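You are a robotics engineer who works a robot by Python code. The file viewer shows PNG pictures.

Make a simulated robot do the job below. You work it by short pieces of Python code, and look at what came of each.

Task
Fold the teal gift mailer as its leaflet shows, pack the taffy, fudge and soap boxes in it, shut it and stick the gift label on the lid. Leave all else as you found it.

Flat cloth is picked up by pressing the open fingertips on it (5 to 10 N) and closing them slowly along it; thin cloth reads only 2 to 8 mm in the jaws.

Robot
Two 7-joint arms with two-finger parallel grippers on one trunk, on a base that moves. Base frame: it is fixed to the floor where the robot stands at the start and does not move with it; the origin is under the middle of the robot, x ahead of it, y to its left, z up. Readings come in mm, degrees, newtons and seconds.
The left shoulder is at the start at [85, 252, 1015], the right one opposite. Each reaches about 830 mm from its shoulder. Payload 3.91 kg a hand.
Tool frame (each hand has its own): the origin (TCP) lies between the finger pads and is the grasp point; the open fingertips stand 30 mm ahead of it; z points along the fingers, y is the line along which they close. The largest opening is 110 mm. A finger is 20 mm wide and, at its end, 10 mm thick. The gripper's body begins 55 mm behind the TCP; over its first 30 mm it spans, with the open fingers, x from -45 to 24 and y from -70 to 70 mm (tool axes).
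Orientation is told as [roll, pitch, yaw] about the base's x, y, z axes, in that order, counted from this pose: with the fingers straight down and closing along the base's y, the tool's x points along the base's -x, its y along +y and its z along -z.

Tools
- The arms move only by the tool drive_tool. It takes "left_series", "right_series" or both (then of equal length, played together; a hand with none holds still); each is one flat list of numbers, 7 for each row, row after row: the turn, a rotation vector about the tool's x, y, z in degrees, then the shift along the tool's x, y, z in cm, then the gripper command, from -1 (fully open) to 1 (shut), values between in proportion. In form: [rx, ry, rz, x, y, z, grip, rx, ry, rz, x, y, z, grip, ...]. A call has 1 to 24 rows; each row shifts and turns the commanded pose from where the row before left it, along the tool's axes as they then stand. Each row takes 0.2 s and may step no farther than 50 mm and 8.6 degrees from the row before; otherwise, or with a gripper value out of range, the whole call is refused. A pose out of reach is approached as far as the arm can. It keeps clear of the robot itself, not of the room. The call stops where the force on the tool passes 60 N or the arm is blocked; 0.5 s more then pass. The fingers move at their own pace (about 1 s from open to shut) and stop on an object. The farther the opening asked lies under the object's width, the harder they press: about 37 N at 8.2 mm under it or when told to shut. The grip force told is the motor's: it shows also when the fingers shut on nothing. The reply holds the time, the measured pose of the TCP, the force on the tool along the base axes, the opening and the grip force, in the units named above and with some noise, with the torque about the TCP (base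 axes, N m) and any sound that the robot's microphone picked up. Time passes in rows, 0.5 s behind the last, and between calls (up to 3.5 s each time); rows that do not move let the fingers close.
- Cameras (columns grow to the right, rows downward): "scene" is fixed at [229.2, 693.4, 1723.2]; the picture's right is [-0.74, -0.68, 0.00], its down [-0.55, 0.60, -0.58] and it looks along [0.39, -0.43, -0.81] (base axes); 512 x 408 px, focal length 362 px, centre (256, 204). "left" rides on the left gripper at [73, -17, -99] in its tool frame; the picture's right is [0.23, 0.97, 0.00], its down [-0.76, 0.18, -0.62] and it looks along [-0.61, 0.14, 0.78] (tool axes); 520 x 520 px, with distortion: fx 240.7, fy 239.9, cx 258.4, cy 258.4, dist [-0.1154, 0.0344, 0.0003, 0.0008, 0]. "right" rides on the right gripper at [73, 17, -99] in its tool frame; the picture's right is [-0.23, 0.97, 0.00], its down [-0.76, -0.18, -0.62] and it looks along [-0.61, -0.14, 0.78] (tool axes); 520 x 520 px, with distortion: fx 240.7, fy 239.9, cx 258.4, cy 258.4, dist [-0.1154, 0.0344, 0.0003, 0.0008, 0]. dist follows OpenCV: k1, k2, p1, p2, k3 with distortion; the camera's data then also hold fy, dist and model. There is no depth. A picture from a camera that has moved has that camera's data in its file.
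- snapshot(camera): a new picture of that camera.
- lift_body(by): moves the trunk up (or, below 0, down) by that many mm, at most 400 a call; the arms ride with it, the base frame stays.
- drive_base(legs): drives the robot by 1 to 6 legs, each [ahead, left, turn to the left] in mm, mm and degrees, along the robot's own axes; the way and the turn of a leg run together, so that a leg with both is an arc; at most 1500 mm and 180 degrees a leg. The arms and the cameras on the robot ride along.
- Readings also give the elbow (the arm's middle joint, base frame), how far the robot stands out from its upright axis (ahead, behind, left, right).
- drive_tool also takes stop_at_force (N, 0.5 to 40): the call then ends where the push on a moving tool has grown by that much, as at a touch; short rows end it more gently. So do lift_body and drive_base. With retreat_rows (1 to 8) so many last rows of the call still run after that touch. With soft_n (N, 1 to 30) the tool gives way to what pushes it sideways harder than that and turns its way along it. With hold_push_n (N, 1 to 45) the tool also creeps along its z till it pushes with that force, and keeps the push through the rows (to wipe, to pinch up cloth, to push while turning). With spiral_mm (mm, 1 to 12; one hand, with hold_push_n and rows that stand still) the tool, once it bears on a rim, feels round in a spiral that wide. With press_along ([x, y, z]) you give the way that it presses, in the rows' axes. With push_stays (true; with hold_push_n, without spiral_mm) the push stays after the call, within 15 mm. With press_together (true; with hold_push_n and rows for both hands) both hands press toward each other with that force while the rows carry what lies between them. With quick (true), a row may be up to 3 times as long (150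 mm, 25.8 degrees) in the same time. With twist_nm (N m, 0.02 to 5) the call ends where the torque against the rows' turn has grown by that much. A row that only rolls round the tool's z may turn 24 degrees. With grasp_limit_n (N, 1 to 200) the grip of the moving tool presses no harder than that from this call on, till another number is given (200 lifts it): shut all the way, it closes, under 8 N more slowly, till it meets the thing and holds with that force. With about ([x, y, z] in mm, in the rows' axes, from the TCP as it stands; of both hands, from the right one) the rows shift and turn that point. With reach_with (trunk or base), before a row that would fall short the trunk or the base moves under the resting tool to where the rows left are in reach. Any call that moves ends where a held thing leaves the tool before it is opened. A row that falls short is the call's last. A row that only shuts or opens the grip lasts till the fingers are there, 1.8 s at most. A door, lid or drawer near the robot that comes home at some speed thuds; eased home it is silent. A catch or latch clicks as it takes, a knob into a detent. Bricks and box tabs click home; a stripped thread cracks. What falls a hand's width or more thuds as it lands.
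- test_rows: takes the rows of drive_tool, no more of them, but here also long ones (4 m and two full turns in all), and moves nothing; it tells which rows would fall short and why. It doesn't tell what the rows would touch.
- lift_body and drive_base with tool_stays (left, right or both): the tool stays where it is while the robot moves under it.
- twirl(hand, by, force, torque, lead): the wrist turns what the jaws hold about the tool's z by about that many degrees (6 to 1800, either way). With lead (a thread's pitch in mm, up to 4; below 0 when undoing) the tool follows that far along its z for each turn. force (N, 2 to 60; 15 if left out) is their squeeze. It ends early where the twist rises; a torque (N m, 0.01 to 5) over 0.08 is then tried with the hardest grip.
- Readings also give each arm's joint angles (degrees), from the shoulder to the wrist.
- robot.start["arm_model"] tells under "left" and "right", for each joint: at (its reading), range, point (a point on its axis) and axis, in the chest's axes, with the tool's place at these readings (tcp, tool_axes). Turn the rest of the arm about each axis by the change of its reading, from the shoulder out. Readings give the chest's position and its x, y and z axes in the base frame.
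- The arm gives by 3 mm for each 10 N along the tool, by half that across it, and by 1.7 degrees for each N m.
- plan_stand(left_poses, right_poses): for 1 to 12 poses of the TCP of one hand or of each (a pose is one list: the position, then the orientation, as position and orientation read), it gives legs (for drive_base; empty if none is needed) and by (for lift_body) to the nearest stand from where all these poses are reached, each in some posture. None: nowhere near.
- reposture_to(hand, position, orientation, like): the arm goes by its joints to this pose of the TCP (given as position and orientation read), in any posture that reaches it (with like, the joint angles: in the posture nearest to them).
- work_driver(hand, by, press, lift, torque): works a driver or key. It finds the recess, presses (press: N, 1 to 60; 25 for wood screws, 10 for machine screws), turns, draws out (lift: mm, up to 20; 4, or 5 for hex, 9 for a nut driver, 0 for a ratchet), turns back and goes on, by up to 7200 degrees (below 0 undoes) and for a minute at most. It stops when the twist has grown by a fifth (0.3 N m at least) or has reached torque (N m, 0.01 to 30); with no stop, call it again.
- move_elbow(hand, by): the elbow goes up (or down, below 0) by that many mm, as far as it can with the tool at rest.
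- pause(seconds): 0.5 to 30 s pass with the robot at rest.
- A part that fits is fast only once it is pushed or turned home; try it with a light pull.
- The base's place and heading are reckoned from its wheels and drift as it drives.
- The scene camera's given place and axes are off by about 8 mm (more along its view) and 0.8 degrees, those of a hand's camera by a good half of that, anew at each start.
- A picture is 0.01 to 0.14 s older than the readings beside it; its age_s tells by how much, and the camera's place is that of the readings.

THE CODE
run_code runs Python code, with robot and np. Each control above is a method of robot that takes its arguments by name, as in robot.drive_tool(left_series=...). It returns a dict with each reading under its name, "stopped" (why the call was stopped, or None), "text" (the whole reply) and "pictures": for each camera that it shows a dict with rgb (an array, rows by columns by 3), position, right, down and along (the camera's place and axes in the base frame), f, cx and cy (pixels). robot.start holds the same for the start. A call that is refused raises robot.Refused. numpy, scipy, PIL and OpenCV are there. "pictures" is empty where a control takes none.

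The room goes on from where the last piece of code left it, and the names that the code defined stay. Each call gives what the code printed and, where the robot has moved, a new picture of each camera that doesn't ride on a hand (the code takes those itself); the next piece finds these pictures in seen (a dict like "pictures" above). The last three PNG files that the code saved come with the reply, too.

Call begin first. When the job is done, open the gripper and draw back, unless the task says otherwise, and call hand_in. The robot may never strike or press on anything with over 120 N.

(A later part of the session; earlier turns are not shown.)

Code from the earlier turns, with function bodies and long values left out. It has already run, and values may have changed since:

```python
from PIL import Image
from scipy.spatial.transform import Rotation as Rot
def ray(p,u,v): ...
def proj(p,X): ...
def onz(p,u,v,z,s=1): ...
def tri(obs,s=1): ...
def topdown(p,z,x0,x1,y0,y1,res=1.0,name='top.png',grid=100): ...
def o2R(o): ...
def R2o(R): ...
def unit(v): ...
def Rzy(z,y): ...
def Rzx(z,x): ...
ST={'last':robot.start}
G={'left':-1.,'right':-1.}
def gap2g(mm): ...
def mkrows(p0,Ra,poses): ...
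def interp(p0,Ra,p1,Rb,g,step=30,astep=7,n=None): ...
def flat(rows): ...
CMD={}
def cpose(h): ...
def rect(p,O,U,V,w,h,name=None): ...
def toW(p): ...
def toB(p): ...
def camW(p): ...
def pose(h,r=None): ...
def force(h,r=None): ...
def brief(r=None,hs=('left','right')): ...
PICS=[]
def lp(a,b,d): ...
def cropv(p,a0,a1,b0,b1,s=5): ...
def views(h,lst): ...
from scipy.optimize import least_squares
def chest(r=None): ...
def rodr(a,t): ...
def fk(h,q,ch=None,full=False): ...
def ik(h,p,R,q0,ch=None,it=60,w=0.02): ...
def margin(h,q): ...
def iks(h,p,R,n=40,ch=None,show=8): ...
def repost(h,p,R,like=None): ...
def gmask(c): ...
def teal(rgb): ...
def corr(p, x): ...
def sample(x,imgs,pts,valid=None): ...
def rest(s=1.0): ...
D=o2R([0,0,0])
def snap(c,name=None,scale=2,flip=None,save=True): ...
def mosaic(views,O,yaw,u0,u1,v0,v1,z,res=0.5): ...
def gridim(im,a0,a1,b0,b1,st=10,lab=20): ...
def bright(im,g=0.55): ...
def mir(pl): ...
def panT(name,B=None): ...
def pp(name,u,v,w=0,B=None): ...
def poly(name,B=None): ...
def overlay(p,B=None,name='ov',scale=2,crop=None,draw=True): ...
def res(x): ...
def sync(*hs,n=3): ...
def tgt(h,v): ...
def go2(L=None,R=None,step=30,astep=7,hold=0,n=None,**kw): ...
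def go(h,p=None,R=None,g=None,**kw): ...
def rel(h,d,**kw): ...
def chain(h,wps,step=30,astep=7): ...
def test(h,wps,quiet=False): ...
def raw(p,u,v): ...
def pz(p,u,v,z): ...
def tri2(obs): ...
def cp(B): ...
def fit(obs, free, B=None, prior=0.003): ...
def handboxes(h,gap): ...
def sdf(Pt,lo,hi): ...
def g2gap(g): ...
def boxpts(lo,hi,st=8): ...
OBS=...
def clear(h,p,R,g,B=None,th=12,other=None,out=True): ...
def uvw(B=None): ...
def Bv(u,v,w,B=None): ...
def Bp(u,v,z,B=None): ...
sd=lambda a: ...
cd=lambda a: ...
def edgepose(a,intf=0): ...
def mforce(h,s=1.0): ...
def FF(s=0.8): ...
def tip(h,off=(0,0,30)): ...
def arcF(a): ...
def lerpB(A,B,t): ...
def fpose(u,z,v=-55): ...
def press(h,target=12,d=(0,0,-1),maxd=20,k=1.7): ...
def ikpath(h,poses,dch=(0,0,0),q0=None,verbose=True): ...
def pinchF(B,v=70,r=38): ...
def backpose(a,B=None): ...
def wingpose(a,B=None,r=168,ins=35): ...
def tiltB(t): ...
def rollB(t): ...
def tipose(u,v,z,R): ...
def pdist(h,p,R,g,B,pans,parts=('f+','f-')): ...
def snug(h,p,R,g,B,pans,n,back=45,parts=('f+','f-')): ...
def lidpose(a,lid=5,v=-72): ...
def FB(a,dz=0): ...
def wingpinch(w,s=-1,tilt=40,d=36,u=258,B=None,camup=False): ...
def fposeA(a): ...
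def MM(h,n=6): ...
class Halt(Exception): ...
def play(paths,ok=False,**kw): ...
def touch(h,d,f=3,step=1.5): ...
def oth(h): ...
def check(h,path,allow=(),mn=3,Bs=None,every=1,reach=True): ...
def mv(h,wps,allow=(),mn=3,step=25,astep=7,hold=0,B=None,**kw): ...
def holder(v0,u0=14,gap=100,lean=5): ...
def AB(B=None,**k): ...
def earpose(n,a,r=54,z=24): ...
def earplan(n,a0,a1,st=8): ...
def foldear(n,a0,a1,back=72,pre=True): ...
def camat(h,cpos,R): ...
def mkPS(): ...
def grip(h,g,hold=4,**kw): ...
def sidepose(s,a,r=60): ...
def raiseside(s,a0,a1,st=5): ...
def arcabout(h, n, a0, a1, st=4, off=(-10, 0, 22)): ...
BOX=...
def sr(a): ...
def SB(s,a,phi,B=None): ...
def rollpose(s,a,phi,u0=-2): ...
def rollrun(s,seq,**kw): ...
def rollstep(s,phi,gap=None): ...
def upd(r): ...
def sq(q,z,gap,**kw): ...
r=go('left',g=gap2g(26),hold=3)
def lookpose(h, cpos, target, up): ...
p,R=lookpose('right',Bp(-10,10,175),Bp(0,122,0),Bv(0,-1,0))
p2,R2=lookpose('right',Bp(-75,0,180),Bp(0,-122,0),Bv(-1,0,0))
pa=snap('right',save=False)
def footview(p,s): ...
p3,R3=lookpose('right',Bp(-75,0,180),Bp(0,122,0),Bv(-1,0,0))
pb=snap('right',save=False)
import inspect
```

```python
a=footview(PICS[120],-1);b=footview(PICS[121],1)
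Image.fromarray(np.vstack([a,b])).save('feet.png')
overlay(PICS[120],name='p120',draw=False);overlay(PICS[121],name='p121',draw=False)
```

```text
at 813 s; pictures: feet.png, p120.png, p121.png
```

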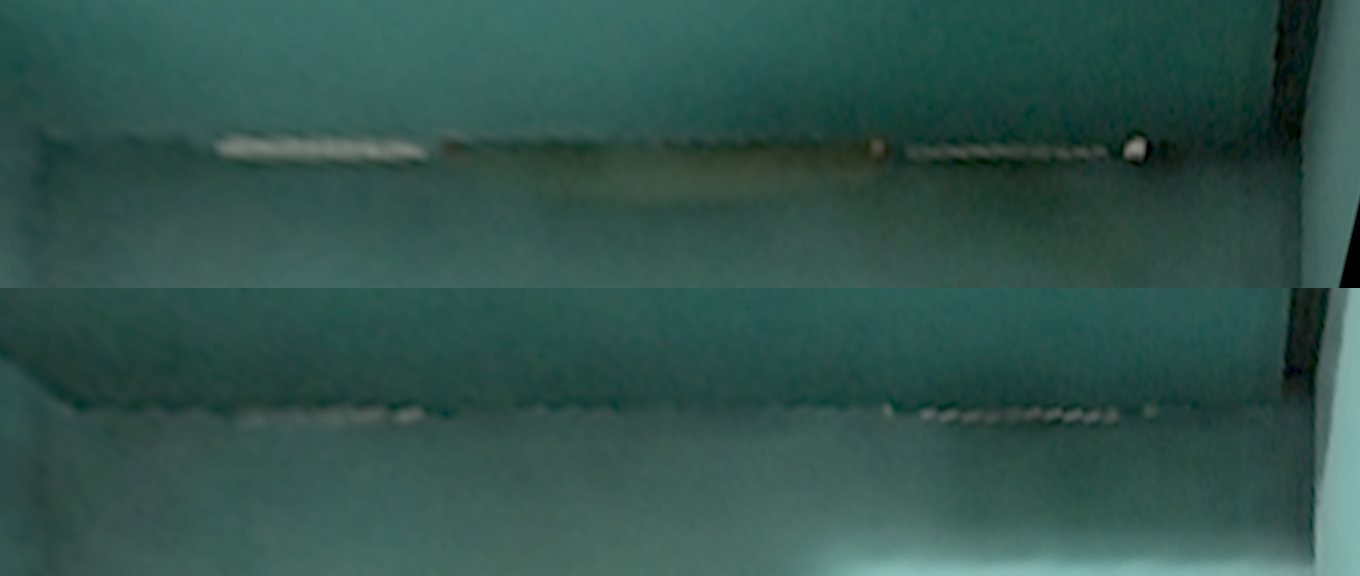

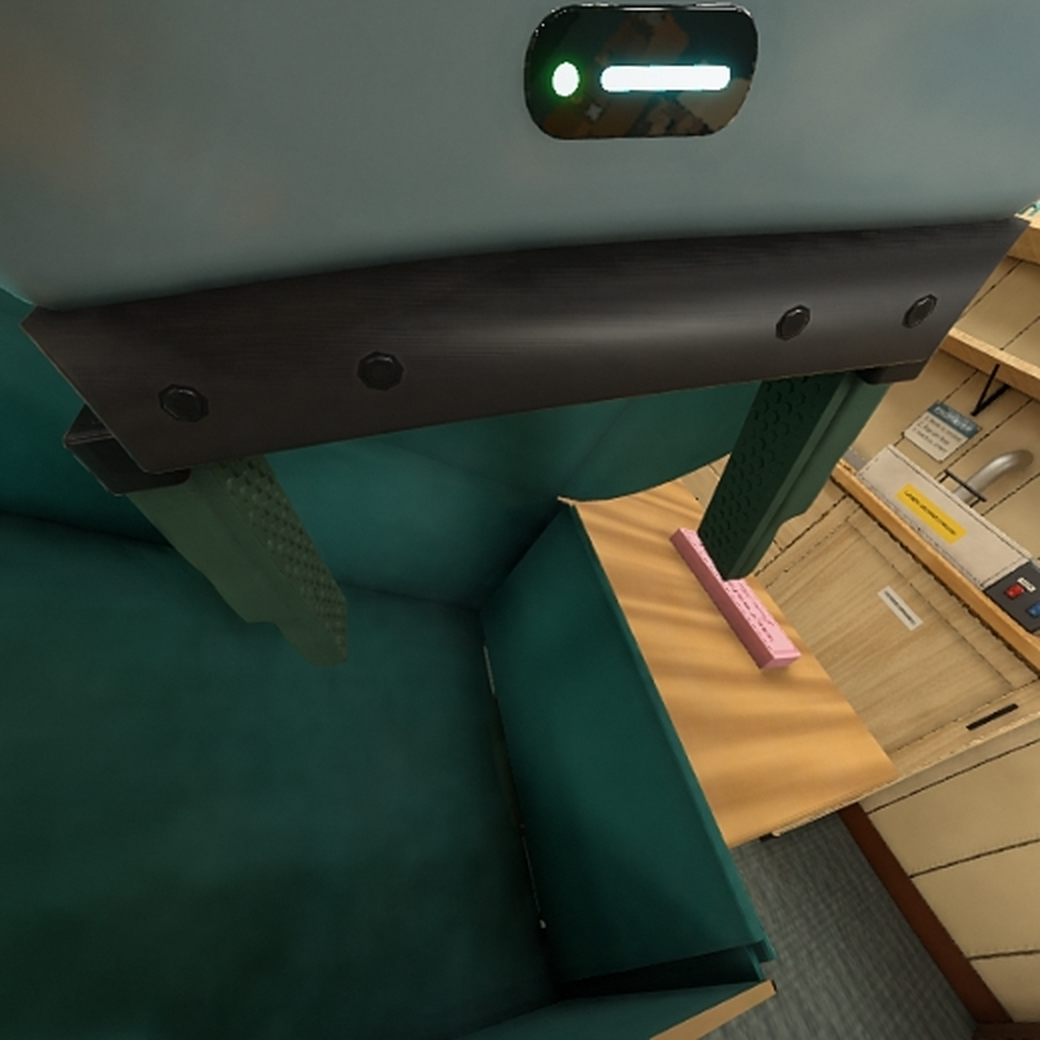

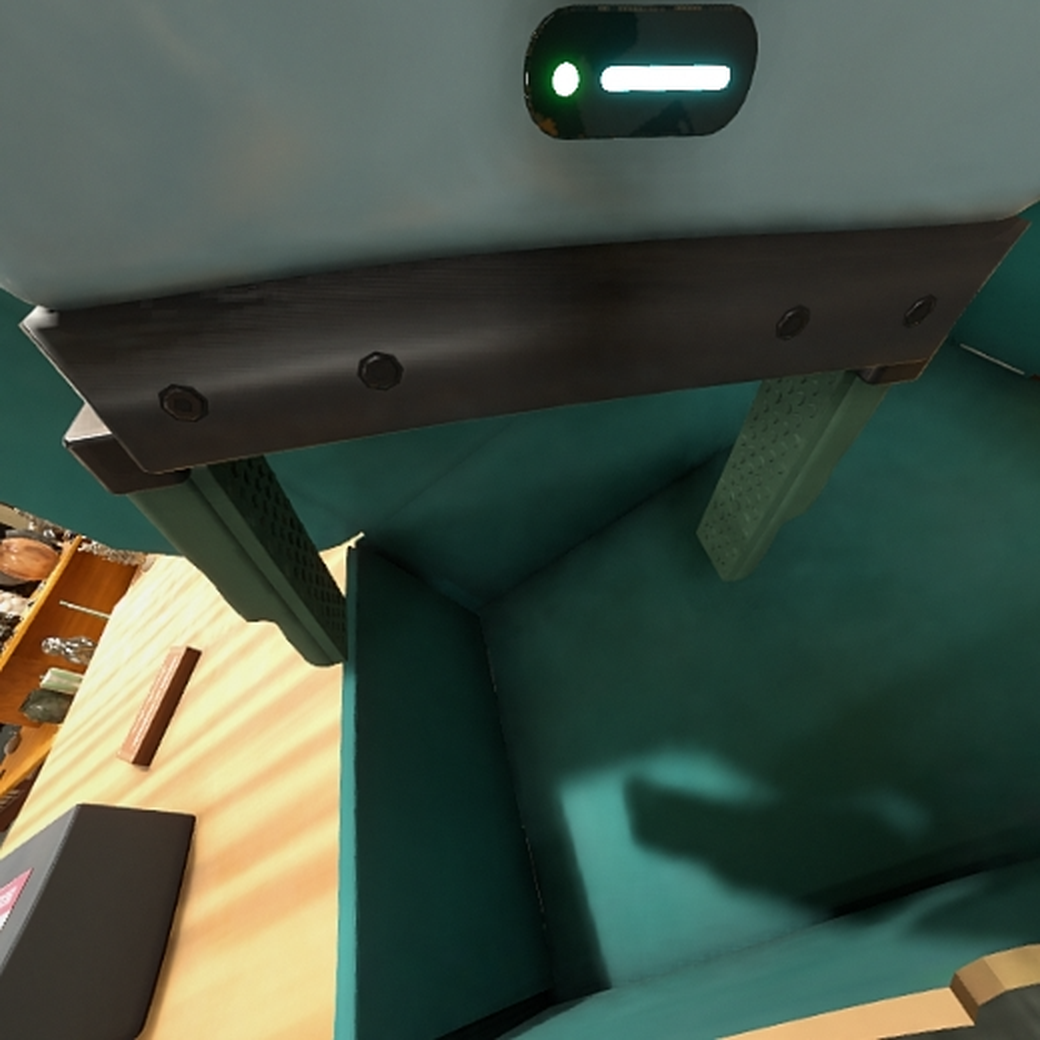

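```python
h='right'
Rv=uvw()@o2R([0,-12,0])
def tipat(pt,R): return np.array(pt,float)-R@np.array([0,0,30.])
print(Rv.round(2))
p_hi=tipat(Bp(5,-60,150),Rv)
grip(h,gap2g(36),hold=3)
p1=tipat(Bp(15,-124.5,110),Rv);p2=tipat(Bp(28,-124.5,21),Rv)
clear(h,p1,Rv,gap2g(36));clear(h,p2,Rv,gap2g(36))
mv(h,[(p_hi,Rv),(p1,Rv)]);brief()
a=snap('right','r');overlay(a,name='r')
```

```text
[[-1.   0.1  0.2]
 [ 0.1  1.  -0. ]
 [-0.2  0.  -1. ]]
r {}
r {}
L p [  33.6  275.6 1021.7] o [ 0.2 -2.9 -4.3] F [ 0.4 -0.2  0.5] gap 26.1 gf 0.0 q [123  49 -90 107  94 -92  53]
R p [  65.9 -102.4  938.1] o [  0.  -12.   -4.1] F [-0.   0.3  0.2] gap 35.6 gf 0.0 q [ 127   32 -110  104   85  -71   77]
at 817 s; pictures: scene, r.png
```

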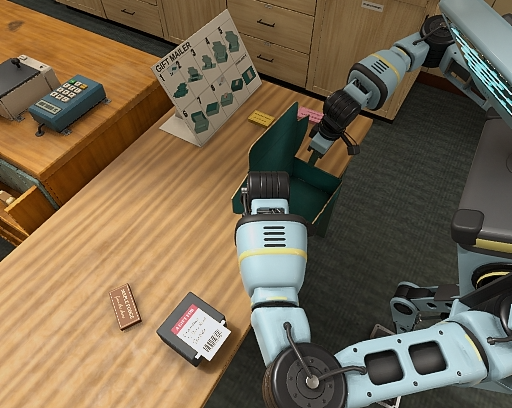

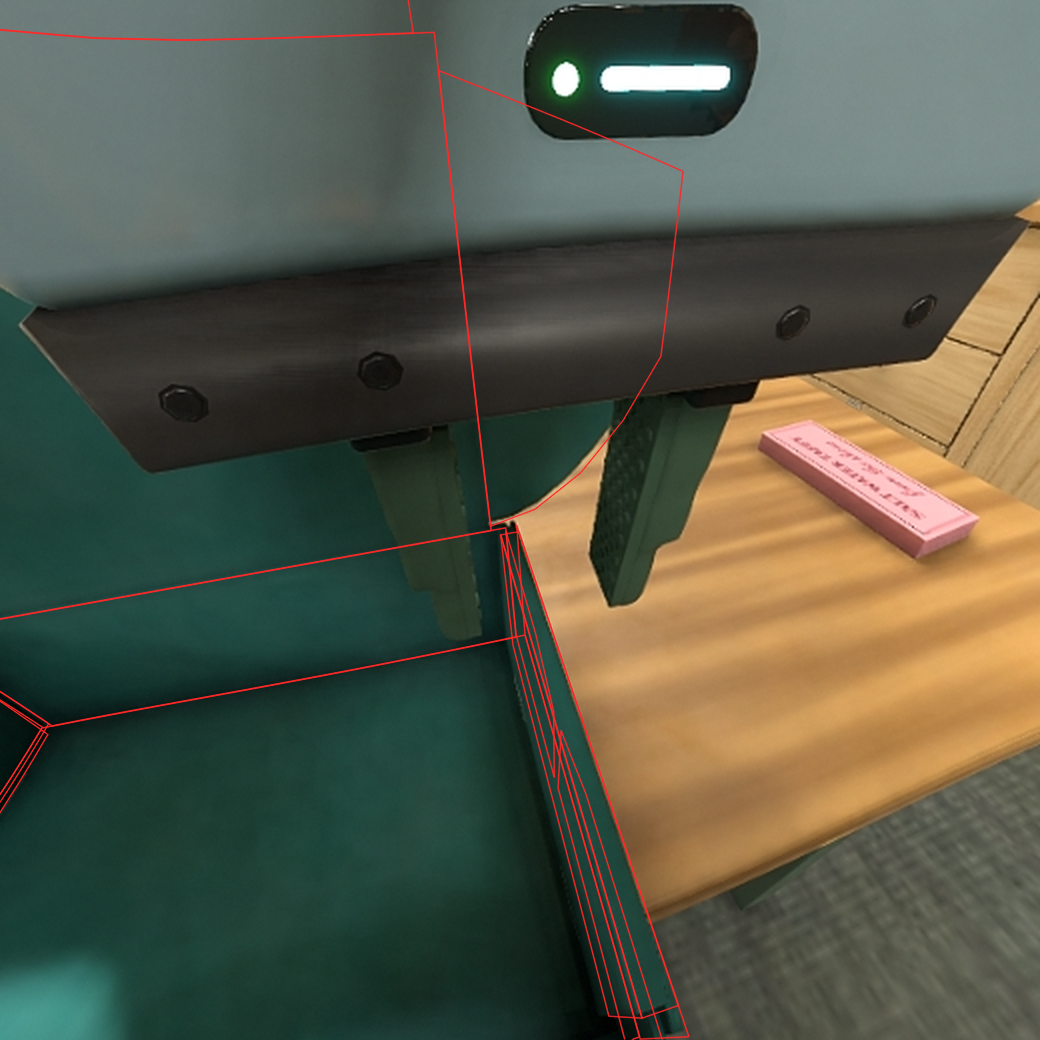

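```python
h='right'
grip(h,gap2g(0.5),hold=4)
R0=uvw()@o2R([0,-5,0])
mv(h,[(tipat(Bp(22,-124.5,92),R0),R0)])
print(FF())
for z in (86,84,82,80,78,76,74):
    go(h,tipat(Bp(22,-124.5,z),R0),n=2);f=FF(0.6)['right'];print(z,f,(pose(h)[0]+pose(h)[1]@[0,0,30])[2]-800)
    if f[2]>11: break
go(h,tipat(Bp(15,-124.5,110),Rv),Rv)
grip(h,gap2g(36),hold=4)
mv(h,[(p2,Rv)],step=15);print(FF())
for gp in (20,14,11,9,7):
    grip(h,gap2g(gp),hold=3,grasp_limit_n=30);print(gp,FF(0.6)['right'],ST['last']['right_finger_gap'],ST['last']['right_grip_force'])
```

```text
{'left': array([-0. , -0. ,  0.2]), 'right': array([-0.1, -0.2,  0.1])}
86 [ 0.1  0.3 -0.2] 85.1831450691933
84 [-0.1 -0.3  0.4] 85.58314506919328
82 [-0.2 -1.1  6.3] 85.1831450691933
80 [-0.7 -1.4  8.2] 85.09214971273138
78 [-1.  -2.5 11.6] 84.79214971273132
{'left': array([0.1, 0.1, 0.1]), 'right': array([-0. ,  0. , -0.3])}
20 [ 0.3 -0.1  0.1] 19.9 0.0
14 [-0.2 -0.2  0.2] 13.6 0.1
11 [ 0.3 -0.1 -0.1] 10.7 0.3
9 [ 0.1 -0.5  0.3] 9.3 2.1
7 [0.  0.2 0.5] 9.3 10.4
at 840 s; pictures: scene
```

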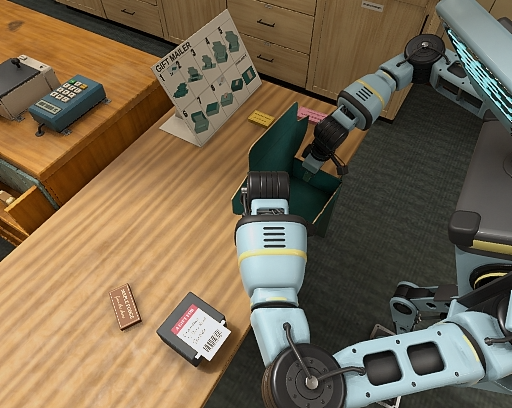

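```python
grip(h,1,hold=5,grasp_limit_n=35);print(FF(1)['right'],ST['last']['right_finger_gap'],ST['last']['right_grip_force'])
grip(h,gap2g(14),hold=5);print(FF(1.5)['right'],ST['last']['right_finger_gap'],ST['last']['right_grip_force'])
grip(h,gap2g(36),hold=5,grasp_limit_n=200);print(FF(1.5)['right'],ST['last']['right_finger_gap'],ST['last']['right_grip_force'])
mv(h,[(p1,Rv)])
P=PICS[120]['poses']['right'];grip(h,-1,hold=4)
mv(h,[(tipat(Bp(0,-60,150),Rv),Rv),P])
a=snap('right','r');Image.fromarray(np.vstack([footview(PICS[120],-1),footview(a,-1)])).save('feet.png')
```

```text
[ 0. -0.  0.] 8.7 37.1
[-0.2  0.1  0.2] 14.1 0.0
[-0. -0.  0.] 36.1 0.0
at 854 s; pictures: scene, r.png, feet.png
```

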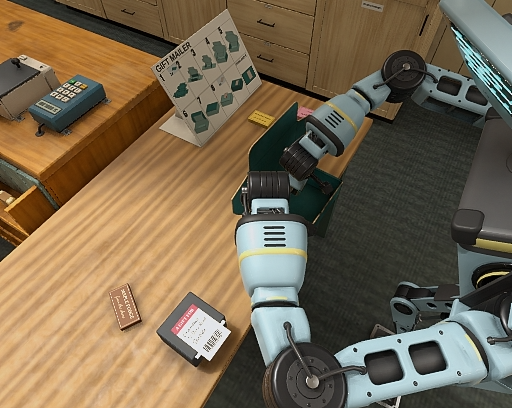

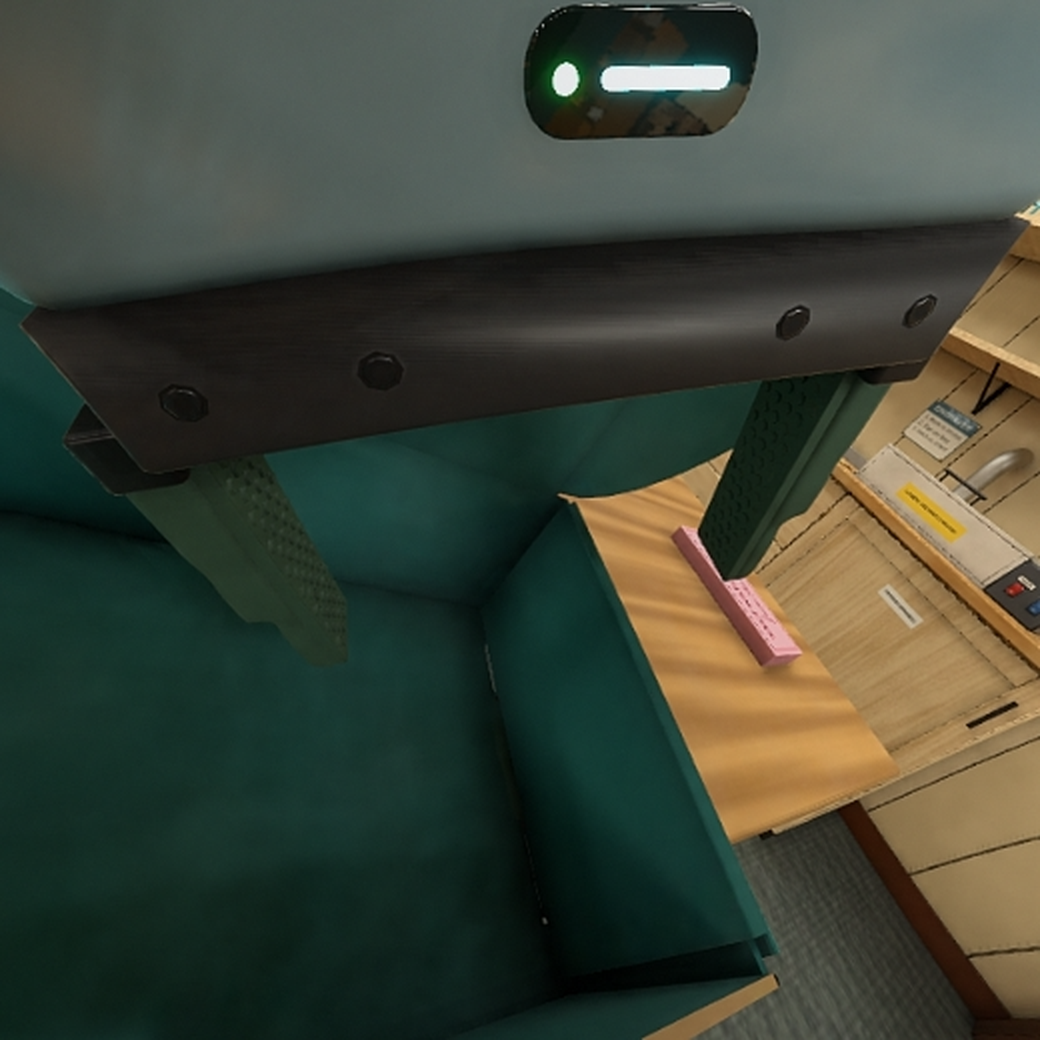

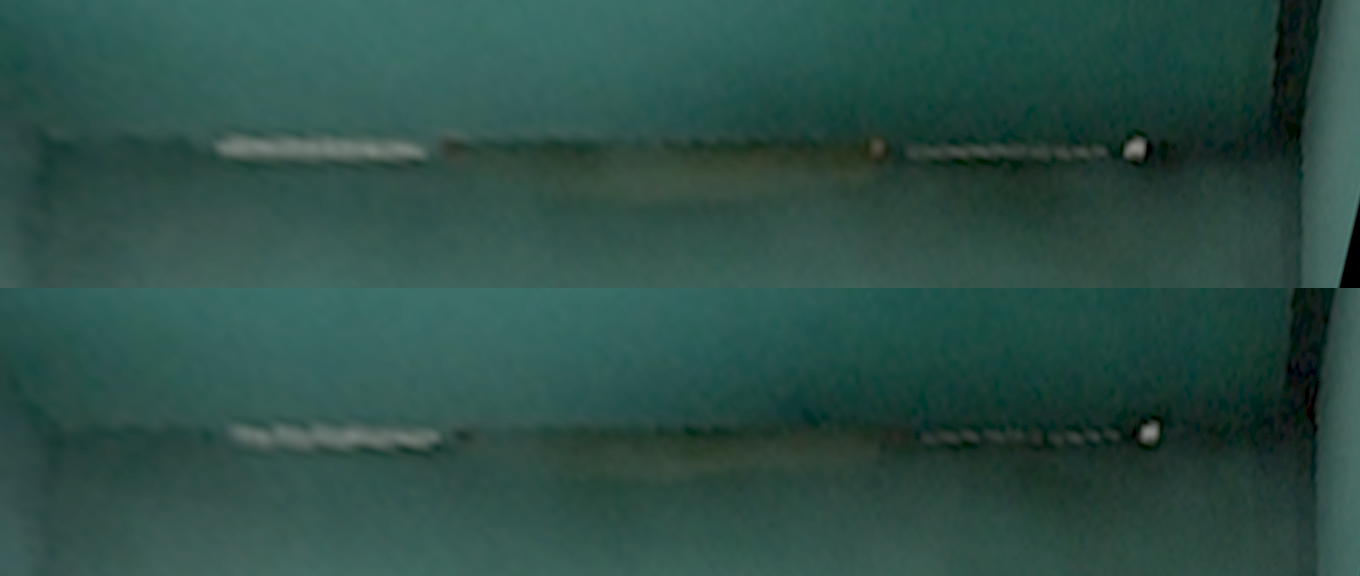

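```python
h='right'
mv('left',[(Bp(-42,330,260),None)])
grip(h,gap2g(0.5),hold=4)
mv(h,[(tipat(Bp(0,0,150),R0),R0)])
def tipz(h,n=3):
    zs=[]
    for i in range(n):
        r=rest(0.5);p,R=pose(h,r);zs.append((p+R@[0,0,30])[2]-800)
    return np.mean(zs)
for (u,v) in ((22,124.5),(-50,124.5),(-50,-124.5),(22,-124.5)):
    mv(h,[(tipat(Bp(u,v,120),R0),R0),(tipat(Bp(u,v,90),R0),R0)])
    for z in (86,84,82,80,78):
        go(h,tipat(Bp(u,v,z),R0),n=2);f=FF(0.6)['right']
        if f[2]>2.5: break
    print(u,v,z,f,tipz(h))
    go(h,tipat(Bp(u,v,120),R0))
```

```text
22 124.5 82 [ 0.1 -0.1  3.8] 83.373152948687
-50 124.5 82 [ 0.7 -1.3  3.6] 83.77315294868708
  ## heard: click, click
  >> heard click, click
-50 -124.5 82 [-0.2 -0.7  4. ] 83.3579555831811
22 -124.5 82 [1.  0.1 3.6] 83.282131639407
at 892 s; pictures: scene
```

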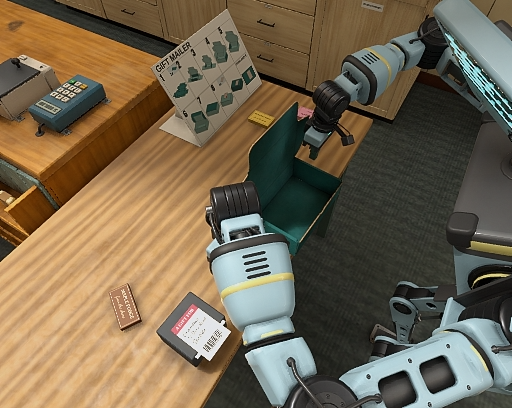

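```python
h='right'
grip(h,-1,hold=4)
mv(h,[(tipat(Bp(0,-60,150),Rv),Rv),P])
a=snap('right','r',save=False);Image.fromarray(np.vstack([footview(PICS[120],-1),footview(a,-1)])).save('feet.png')
mv(h,[(tipat(Bp(0,-60,160),Rv),Rv),(np.array([50,-250,1010.]),o2R([0,-12,0])),(np.array([150,-395,980.]),o2R([0,-12,0]))])
t1=snap('right','r1')
grip('left',-1,hold=4)
mv('left',[(np.array([150,480,1040.]),o2R([0,-12,0]))])
f1=snap('left','l1');brief()
```

```text
L p [ 150.   481.  1040.9] o [  0.8 -17.   -4.1] F [-0.3  0.8 -0.3] gap 110.0 gf 0.1 q [121  58 -87  77  86 -82  15]
R p [ 150.5 -393.1  980.3] o [  1.1 -17.   -4.3] F [-0. -1.  0.] gap 109.7 gf 0.0 q [ 129   57 -110   82   91  -68   29]
at 904 s; pictures: scene, feet.png, r1.png, l1.png
```

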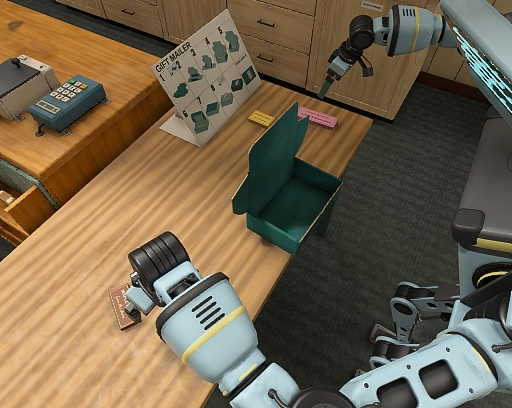

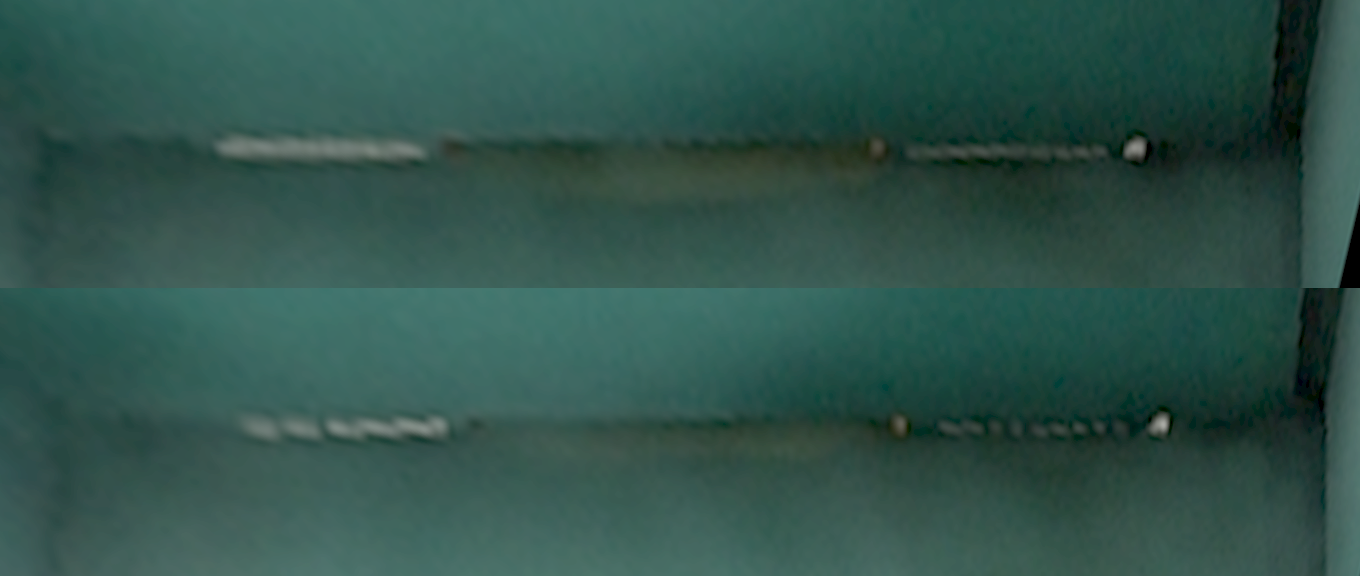

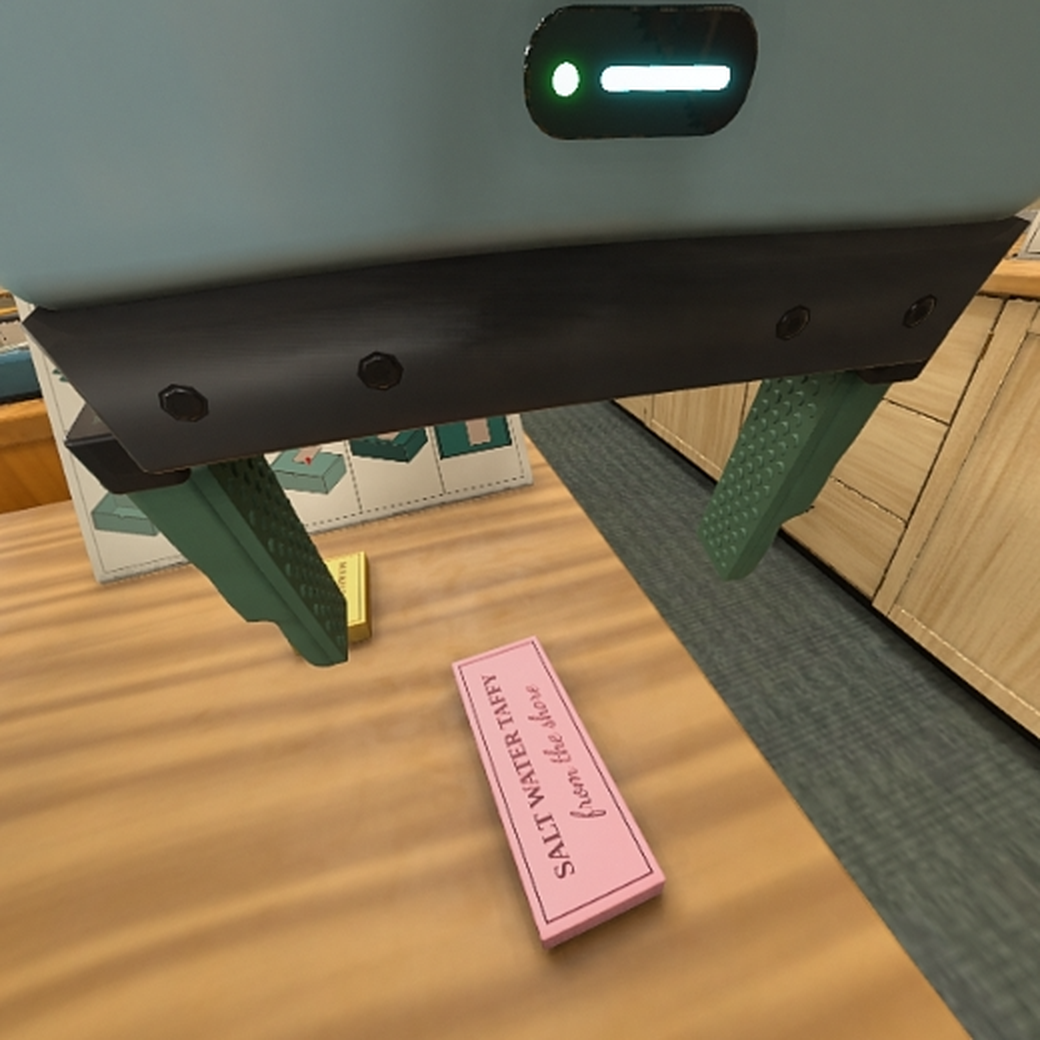

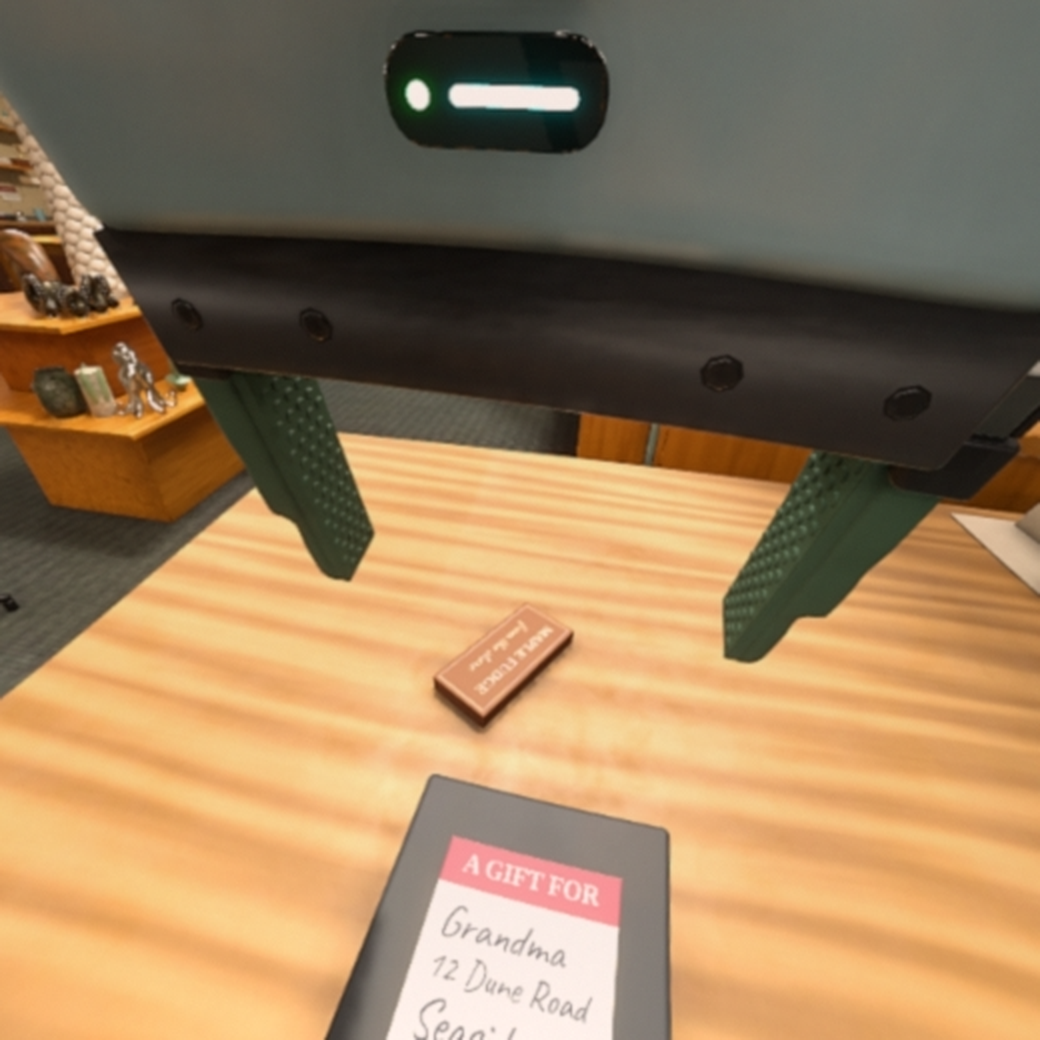

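```python
import types
used={}
for k,v in list(globals().items()):
    if isinstance(v,types.FunctionType) and v.__globals__ is globals():
        def names(c):
            s=set(c.co_names)
            for x in c.co_consts:
                if isinstance(x,types.CodeType): s|=names(x)
            return s
        for n in names(v.__code__):
            if n in globals() and not isinstance(globals()[n],(types.FunctionType,types.ModuleType)): used.setdefault(n,[]).append(k)
print({k:v[:4] for k,v in used.items()})
print(D)
```

```text
{'robot': ['snap', 'test', 'play', 'views'], 'PICS': ['snap'], 'CAL': ['snap'], 'R0': ['o2R', 'R2o'], 'Rot': ['o2R', 'R2o', 'mkrows', 'interp'], 'KNOWN': ['upd'], 'ST': ['upd', 'pose', 'brief', 'play'], 'WR': ['pose', 'toW', 'toB', 'camW'], 'G': ['test', 'play', 'views', 'tgt'], 'CMD': ['test', 'cpose', 'play', 'go2'], 'KEYS': ['play', '_play'], 'Halt': ['play', 'check'], 'WO': ['toW', 'toB', 'f'], 'lnw': ['lp'], 'lvw': ['lp', 'cropv'], 'luw': ['lp', 'cropv'], 'TLw': ['lp', 'cropv'], 'V': ['views', 'sample'], 'AM': ['fk', 'ik', 'margin', 'iks'], 'r_': ['ik', 'res', 'fit'], 'GM': ['sample', 'mosaic'], 'X': ['res'], 'ts': ['res'], 'mm': ['res'], 'S0': ['res'], 'PAN': ['panT', 'poly', 'overlay', 'fit'], 'BOX': ['panT', 'fit', 'Bp', 'tiltB'], 'mean': ['sync', 'MM', 'tipz'], 'x': ['fit'], 'OBS': ['clear'], 'PS': ['clear', 'pdist', 'mkPS'], 'ZT': ['Bp'], 'RRe': ['edgepose'], 'p_e0': ['arcF'], 'RF': ['fpose', 'fposeA'], 'R': ['sr', 'sq'], 'loc': ['sr'], 'off': ['sr'], 'c': ['sq']}
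[[-1.  0.  0.]
 [ 0.  1.  0.]
 [ 0.  0. -1.]]
at 904 s; pictures: none, as the robot has not moved
```

```python
R0=np.diag([-1.,1,-1])
for h in('left','right'): print(h,CMD[h][0],R2o(CMD[h][1]),pose(h)[0],R2o(pose(h)[1]))
mv('right',[(np.array([190,-320,960.]),o2R([0,-15,0]))])
t2=snap('right','r2')
mv('left',[(np.array([200,560,1000.]),o2R([0,-15,-10]))])
f2=snap('left','l2');brief()
```

```text
left [ 150.  480. 1040.] [  0.9 -17.   -4.5] [ 150.   481.  1040.9] [  0.8 -17.   -4.1]
right [ 150. -395.  980.] [  0.9 -17.   -4.5] [ 150.5 -393.1  980.3] [  1.1 -17.   -4.3]
L p [ 199.4  559.9 1000.5] o [  0.  -14.8 -10.1] F [ 0.1  0.1 -0.5] gap 110.0 gf 0.1 q [118  46 -86  41  91 -81 -16]
R p [ 189.9 -317.7  959.5] o [ -0.1 -15.2   0.1] F [ 0.3 -1.1 -0.3] gap 109.7 gf 0.1 q [ 126   45 -109   74   93  -68   29]
at 907 s; pictures: scene, r2.png, l2.png
```

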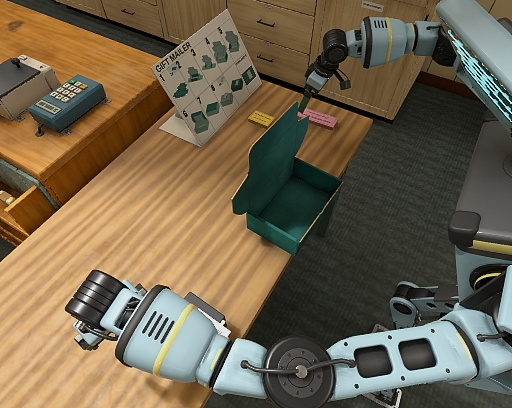

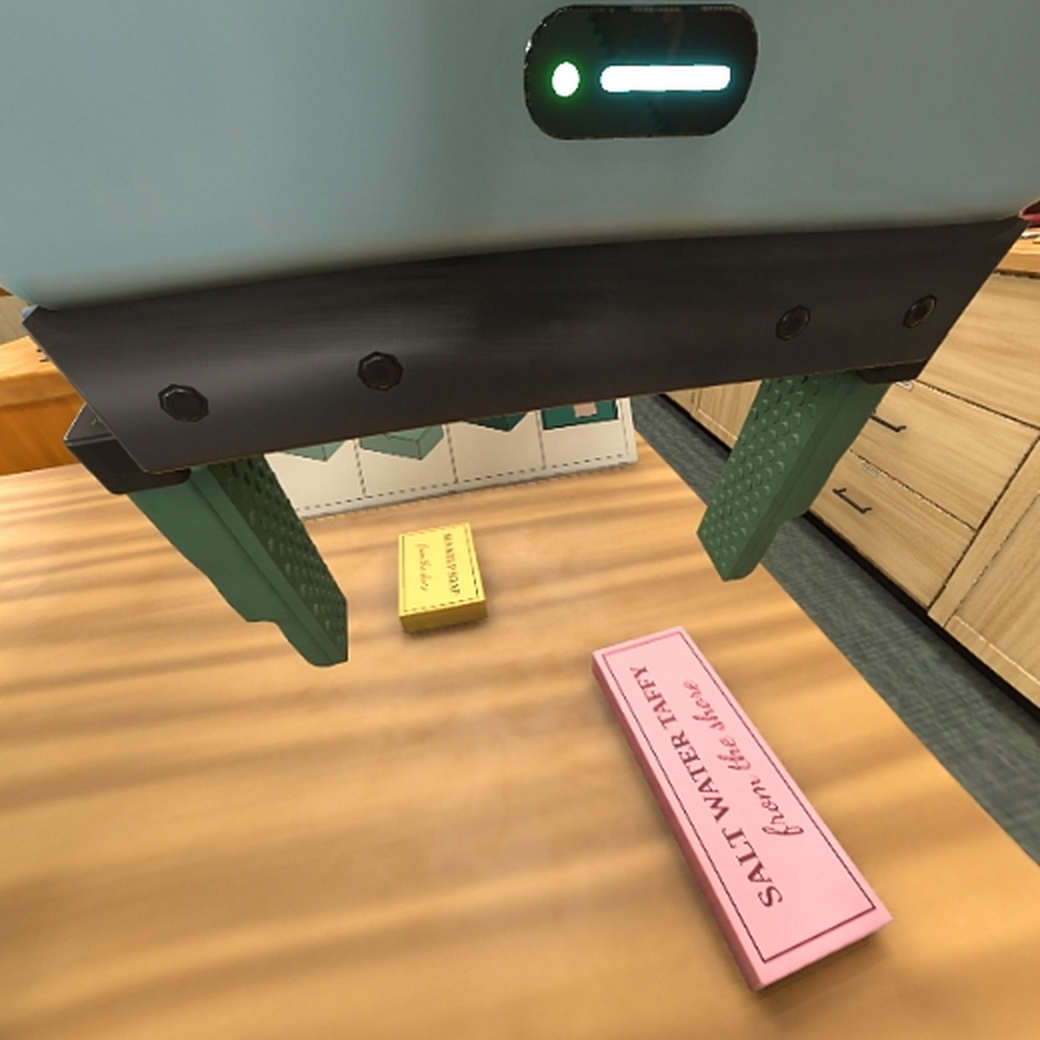

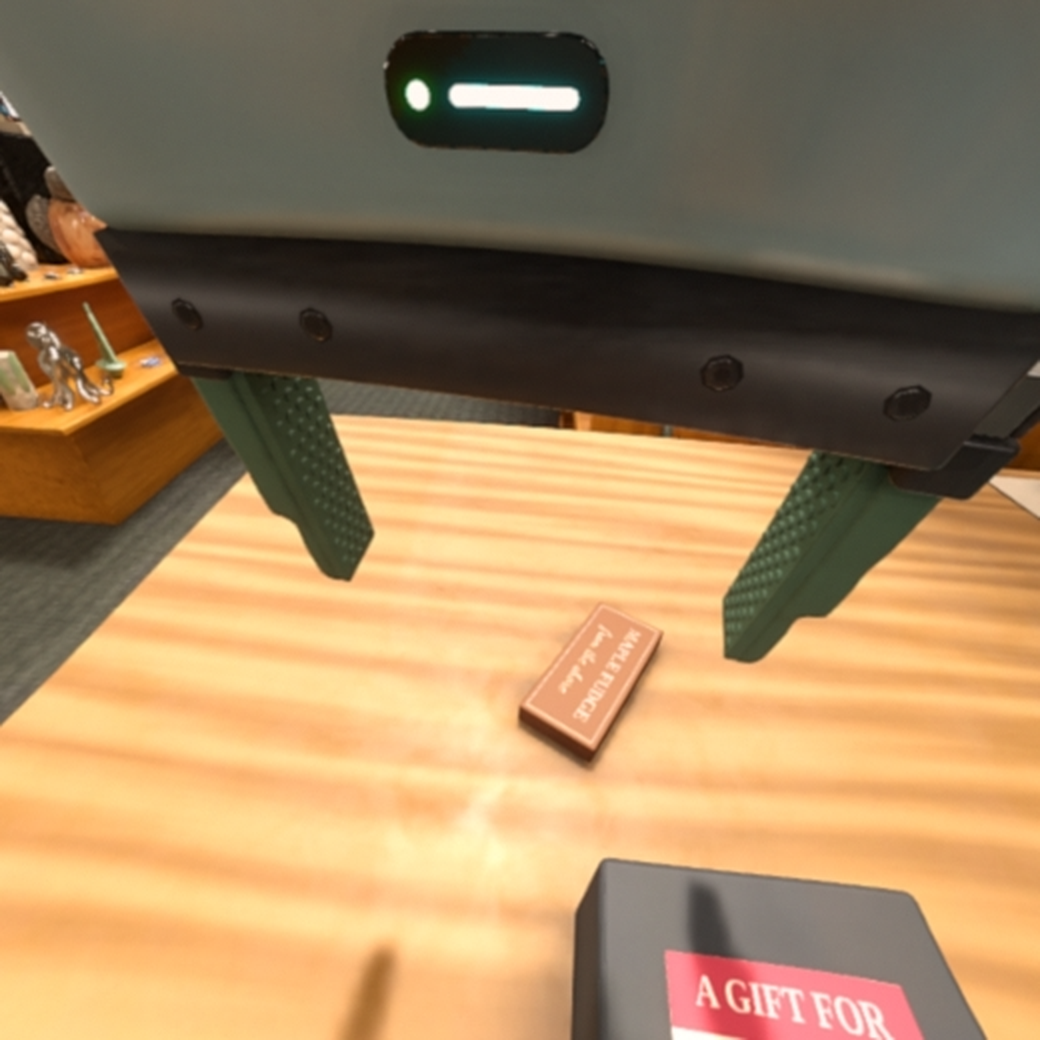

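```python
def fitbox(obs,x0):
    # obs (pic, sx, sy, top(1)/bottom(0), px, py); params x,y,yaw,L,W,H
    def cor(x,sx,sy,t):
        c,s=cd(x[2]),sd(x[2]);a,b=sx*x[3]/2,sy*x[4]/2
        return np.array([x[0]+c*a-s*b,x[1]+s*a+c*b,800+t*x[5]])
    def res(x): return np.concatenate([proj(o[0],cor(x,*o[1:4]))[0]-raw(o[0],o[4],o[5]) for o in obs])
    s=least_squares(res,x0);print(s.x.round(1),np.round(s.fun,1));return s.x
TAF=fitbox([(t1,1,1,1,452,664),(t1,1,-1,1,535,636),(t1,-1,-1,1,665,879),(t1,-1,1,1,543,940),(t1,-1,-1,0,661,893),(t1,-1,1,0,548,949),
 (t2,1,1,1,592,652),(t2,1,-1,1,682,626),(t2,-1,-1,1,893,918),(t2,-1,1,1,757,988),(t2,1,1,0,592,669),(t2,-1,1,0,752,991)],[190,-400,0,150,50,20])
SOAP=fitbox([(t2,1,1,1,398,533),(t2,1,-1,1,470,522),(t2,-1,-1,1,486,601),(t2,-1,1,1,399,617),(t2,-1,-1,0,486,617),(t2,-1,1,0,404,633),(t1,1,-1,1,364,551),(t1,-1,-1,1,369,622),(t1,-1,-1,0,371,637)],[360,-290,0,90,55,20])
FUD=fitbox([(f1,1,1,1,525,603),(f1,1,-1,1,574,630),(f1,-1,-1,1,482,717),(f1,-1,1,1,433,680),(f1,-1,-1,0,483,728),(f2,1,1,1,601,602),(f2,1,-1,1,663,631),(f2,-1,-1,1,593,752),(f2,-1,1,1,520,708),(f2,-1,-1,0,589,763),(f2,-1,1,0,519,721)],[305,510,-30,110,50,20])
```

```text
[ 185.9 -391.     3.7  148.4   54.6   16.2] [-0.5  1.2 -0.8  1.2 -0.9  0.7 -0.7  1.2 -0.8  1.5  0.7  0.8  0.  -0.7  1.  -0.7  1.4 -2.5 -1.7  0.5  0.5 -1.1  2.  -1.6]
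[ 357.7 -282.    -0.9   85.5   53.2   15. ] [-0.4 -0.8  0.7 -0.4  0.9 -0.5  0.1 -0.3 -0.4 -0.5 -0.  -0.2 -1.   1.2  0.9  0.7 -1.   0.9]
[302.6 508.2 -30.6 111.3  49.7  13.4] [-0.5 -0.3  0.9 -0.5  0.3 -0.9  0.3  0.   0.8 -0.7 -0.1  0.4  0.2  0.6 -0.3  0.3 -0.2  0.1 -0.6  0.2 -0.2  0.7]
at 907 s; pictures: none, as the robot has not moved
```

```python
h='right'
Rg=o2R([0,0,TAF[2]]);pg=np.array([TAF[0],TAF[1]-1,832.5])
OBS.pop('taffy')
mv('left',[(np.array([60,420,1040.]),o2R([0,-12,0]))])
grip(h,gap2g(85),hold=2)
mv(h,[(pg+[0,0,60],Rg)])
for yw in (90,-90):
    Rp=uvw()@o2R([0,0,yw])
    print(yw,test(h,[(pg,Rg),(pg+[0,0,150],Rg),(Bp(-30,-200,190),uvw()@o2R([0,0,yw/2])),(Bp(-20,0,190),Rp),(Bp(3,0,36),Rp)]))
    clear(h,Bp(3,0,36),Rp,gap2g(70))
t3=snap('right','r');brief()
```

```text
right every row is in reach
90 True
r {'f+/floor': 3.0, 'f-/floor': 3.0, 'body/lid': 6.5, 'f+/table': 6.0, 'f-/table': 6.0}
right every row is in reach
-90 True
r {'f+/floor': 3.0, 'f-/floor': 3.0, 'body/lid': 6.5, 'f+/table': 6.0, 'f-/table': 6.0}
L p [  60.5  422.4 1039.2] o [ -0.1 -12.1  -0.1] F [-0.1  0.5 -0.6] gap 110.0 gf 0.1 q [121  66 -84 102  87 -90  36]
R p [ 188.5 -389.7  892.8] o [ 0.2 -0.1  3.7] F [-0.1 -0.5  0.1] gap 84.7 gf 0.0 q [ 115   37 -106   45  102  -78    3]
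at 912 s; pictures: scene, r.png
```

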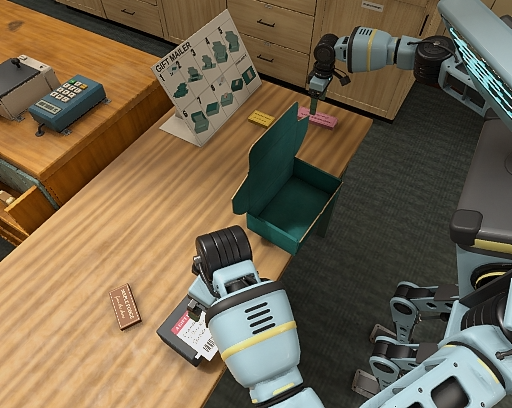

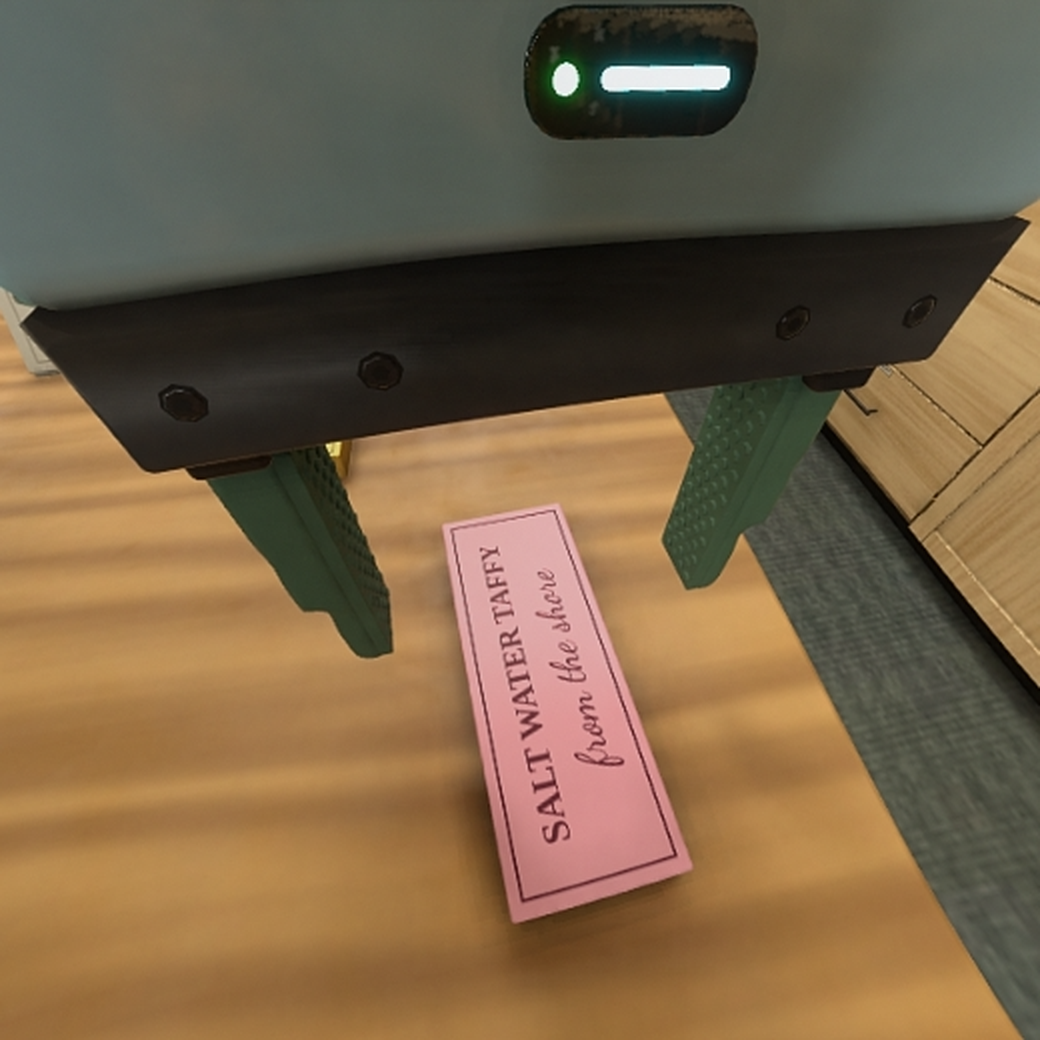

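```python
h='right'
sync(h)
mv(h,[(pg,Rg)],mn=1,step=15);print(FF(0.6))
grip(h,1,hold=7,grasp_limit_n=18);brief(hs=(h,))
go(h,pg+[0,0,25],step=8);print(FF())
go(h,pg+[0,0,150]);brief(hs=(h,))
t4=snap('right','r')
```

```text
{'left': array([-0.6, -0.3, -0.1]), 'right': array([-0.1,  0. , -0.2])}
R p [ 184.  -392.6  833.3] o [-0.2  0.2  3.9] F [ 0.4 -0.7 -0.1] gap 55.5 gf 17.5 q [ 108   35 -105   40  101  -73    1]
{'left': array([ 0.1,  0.4, -0.2]), 'right': array([-0.3, -0.3, -1.1])}
R p [ 182.5 -392.5  982.5] o [-0.1  0.2  3.9] F [ 0.8  0.1 -0.4] gap 55.5 gf 18.0 q [ 125   40 -106   49  102  -87    4]
at 921 s; pictures: scene, r.png
```

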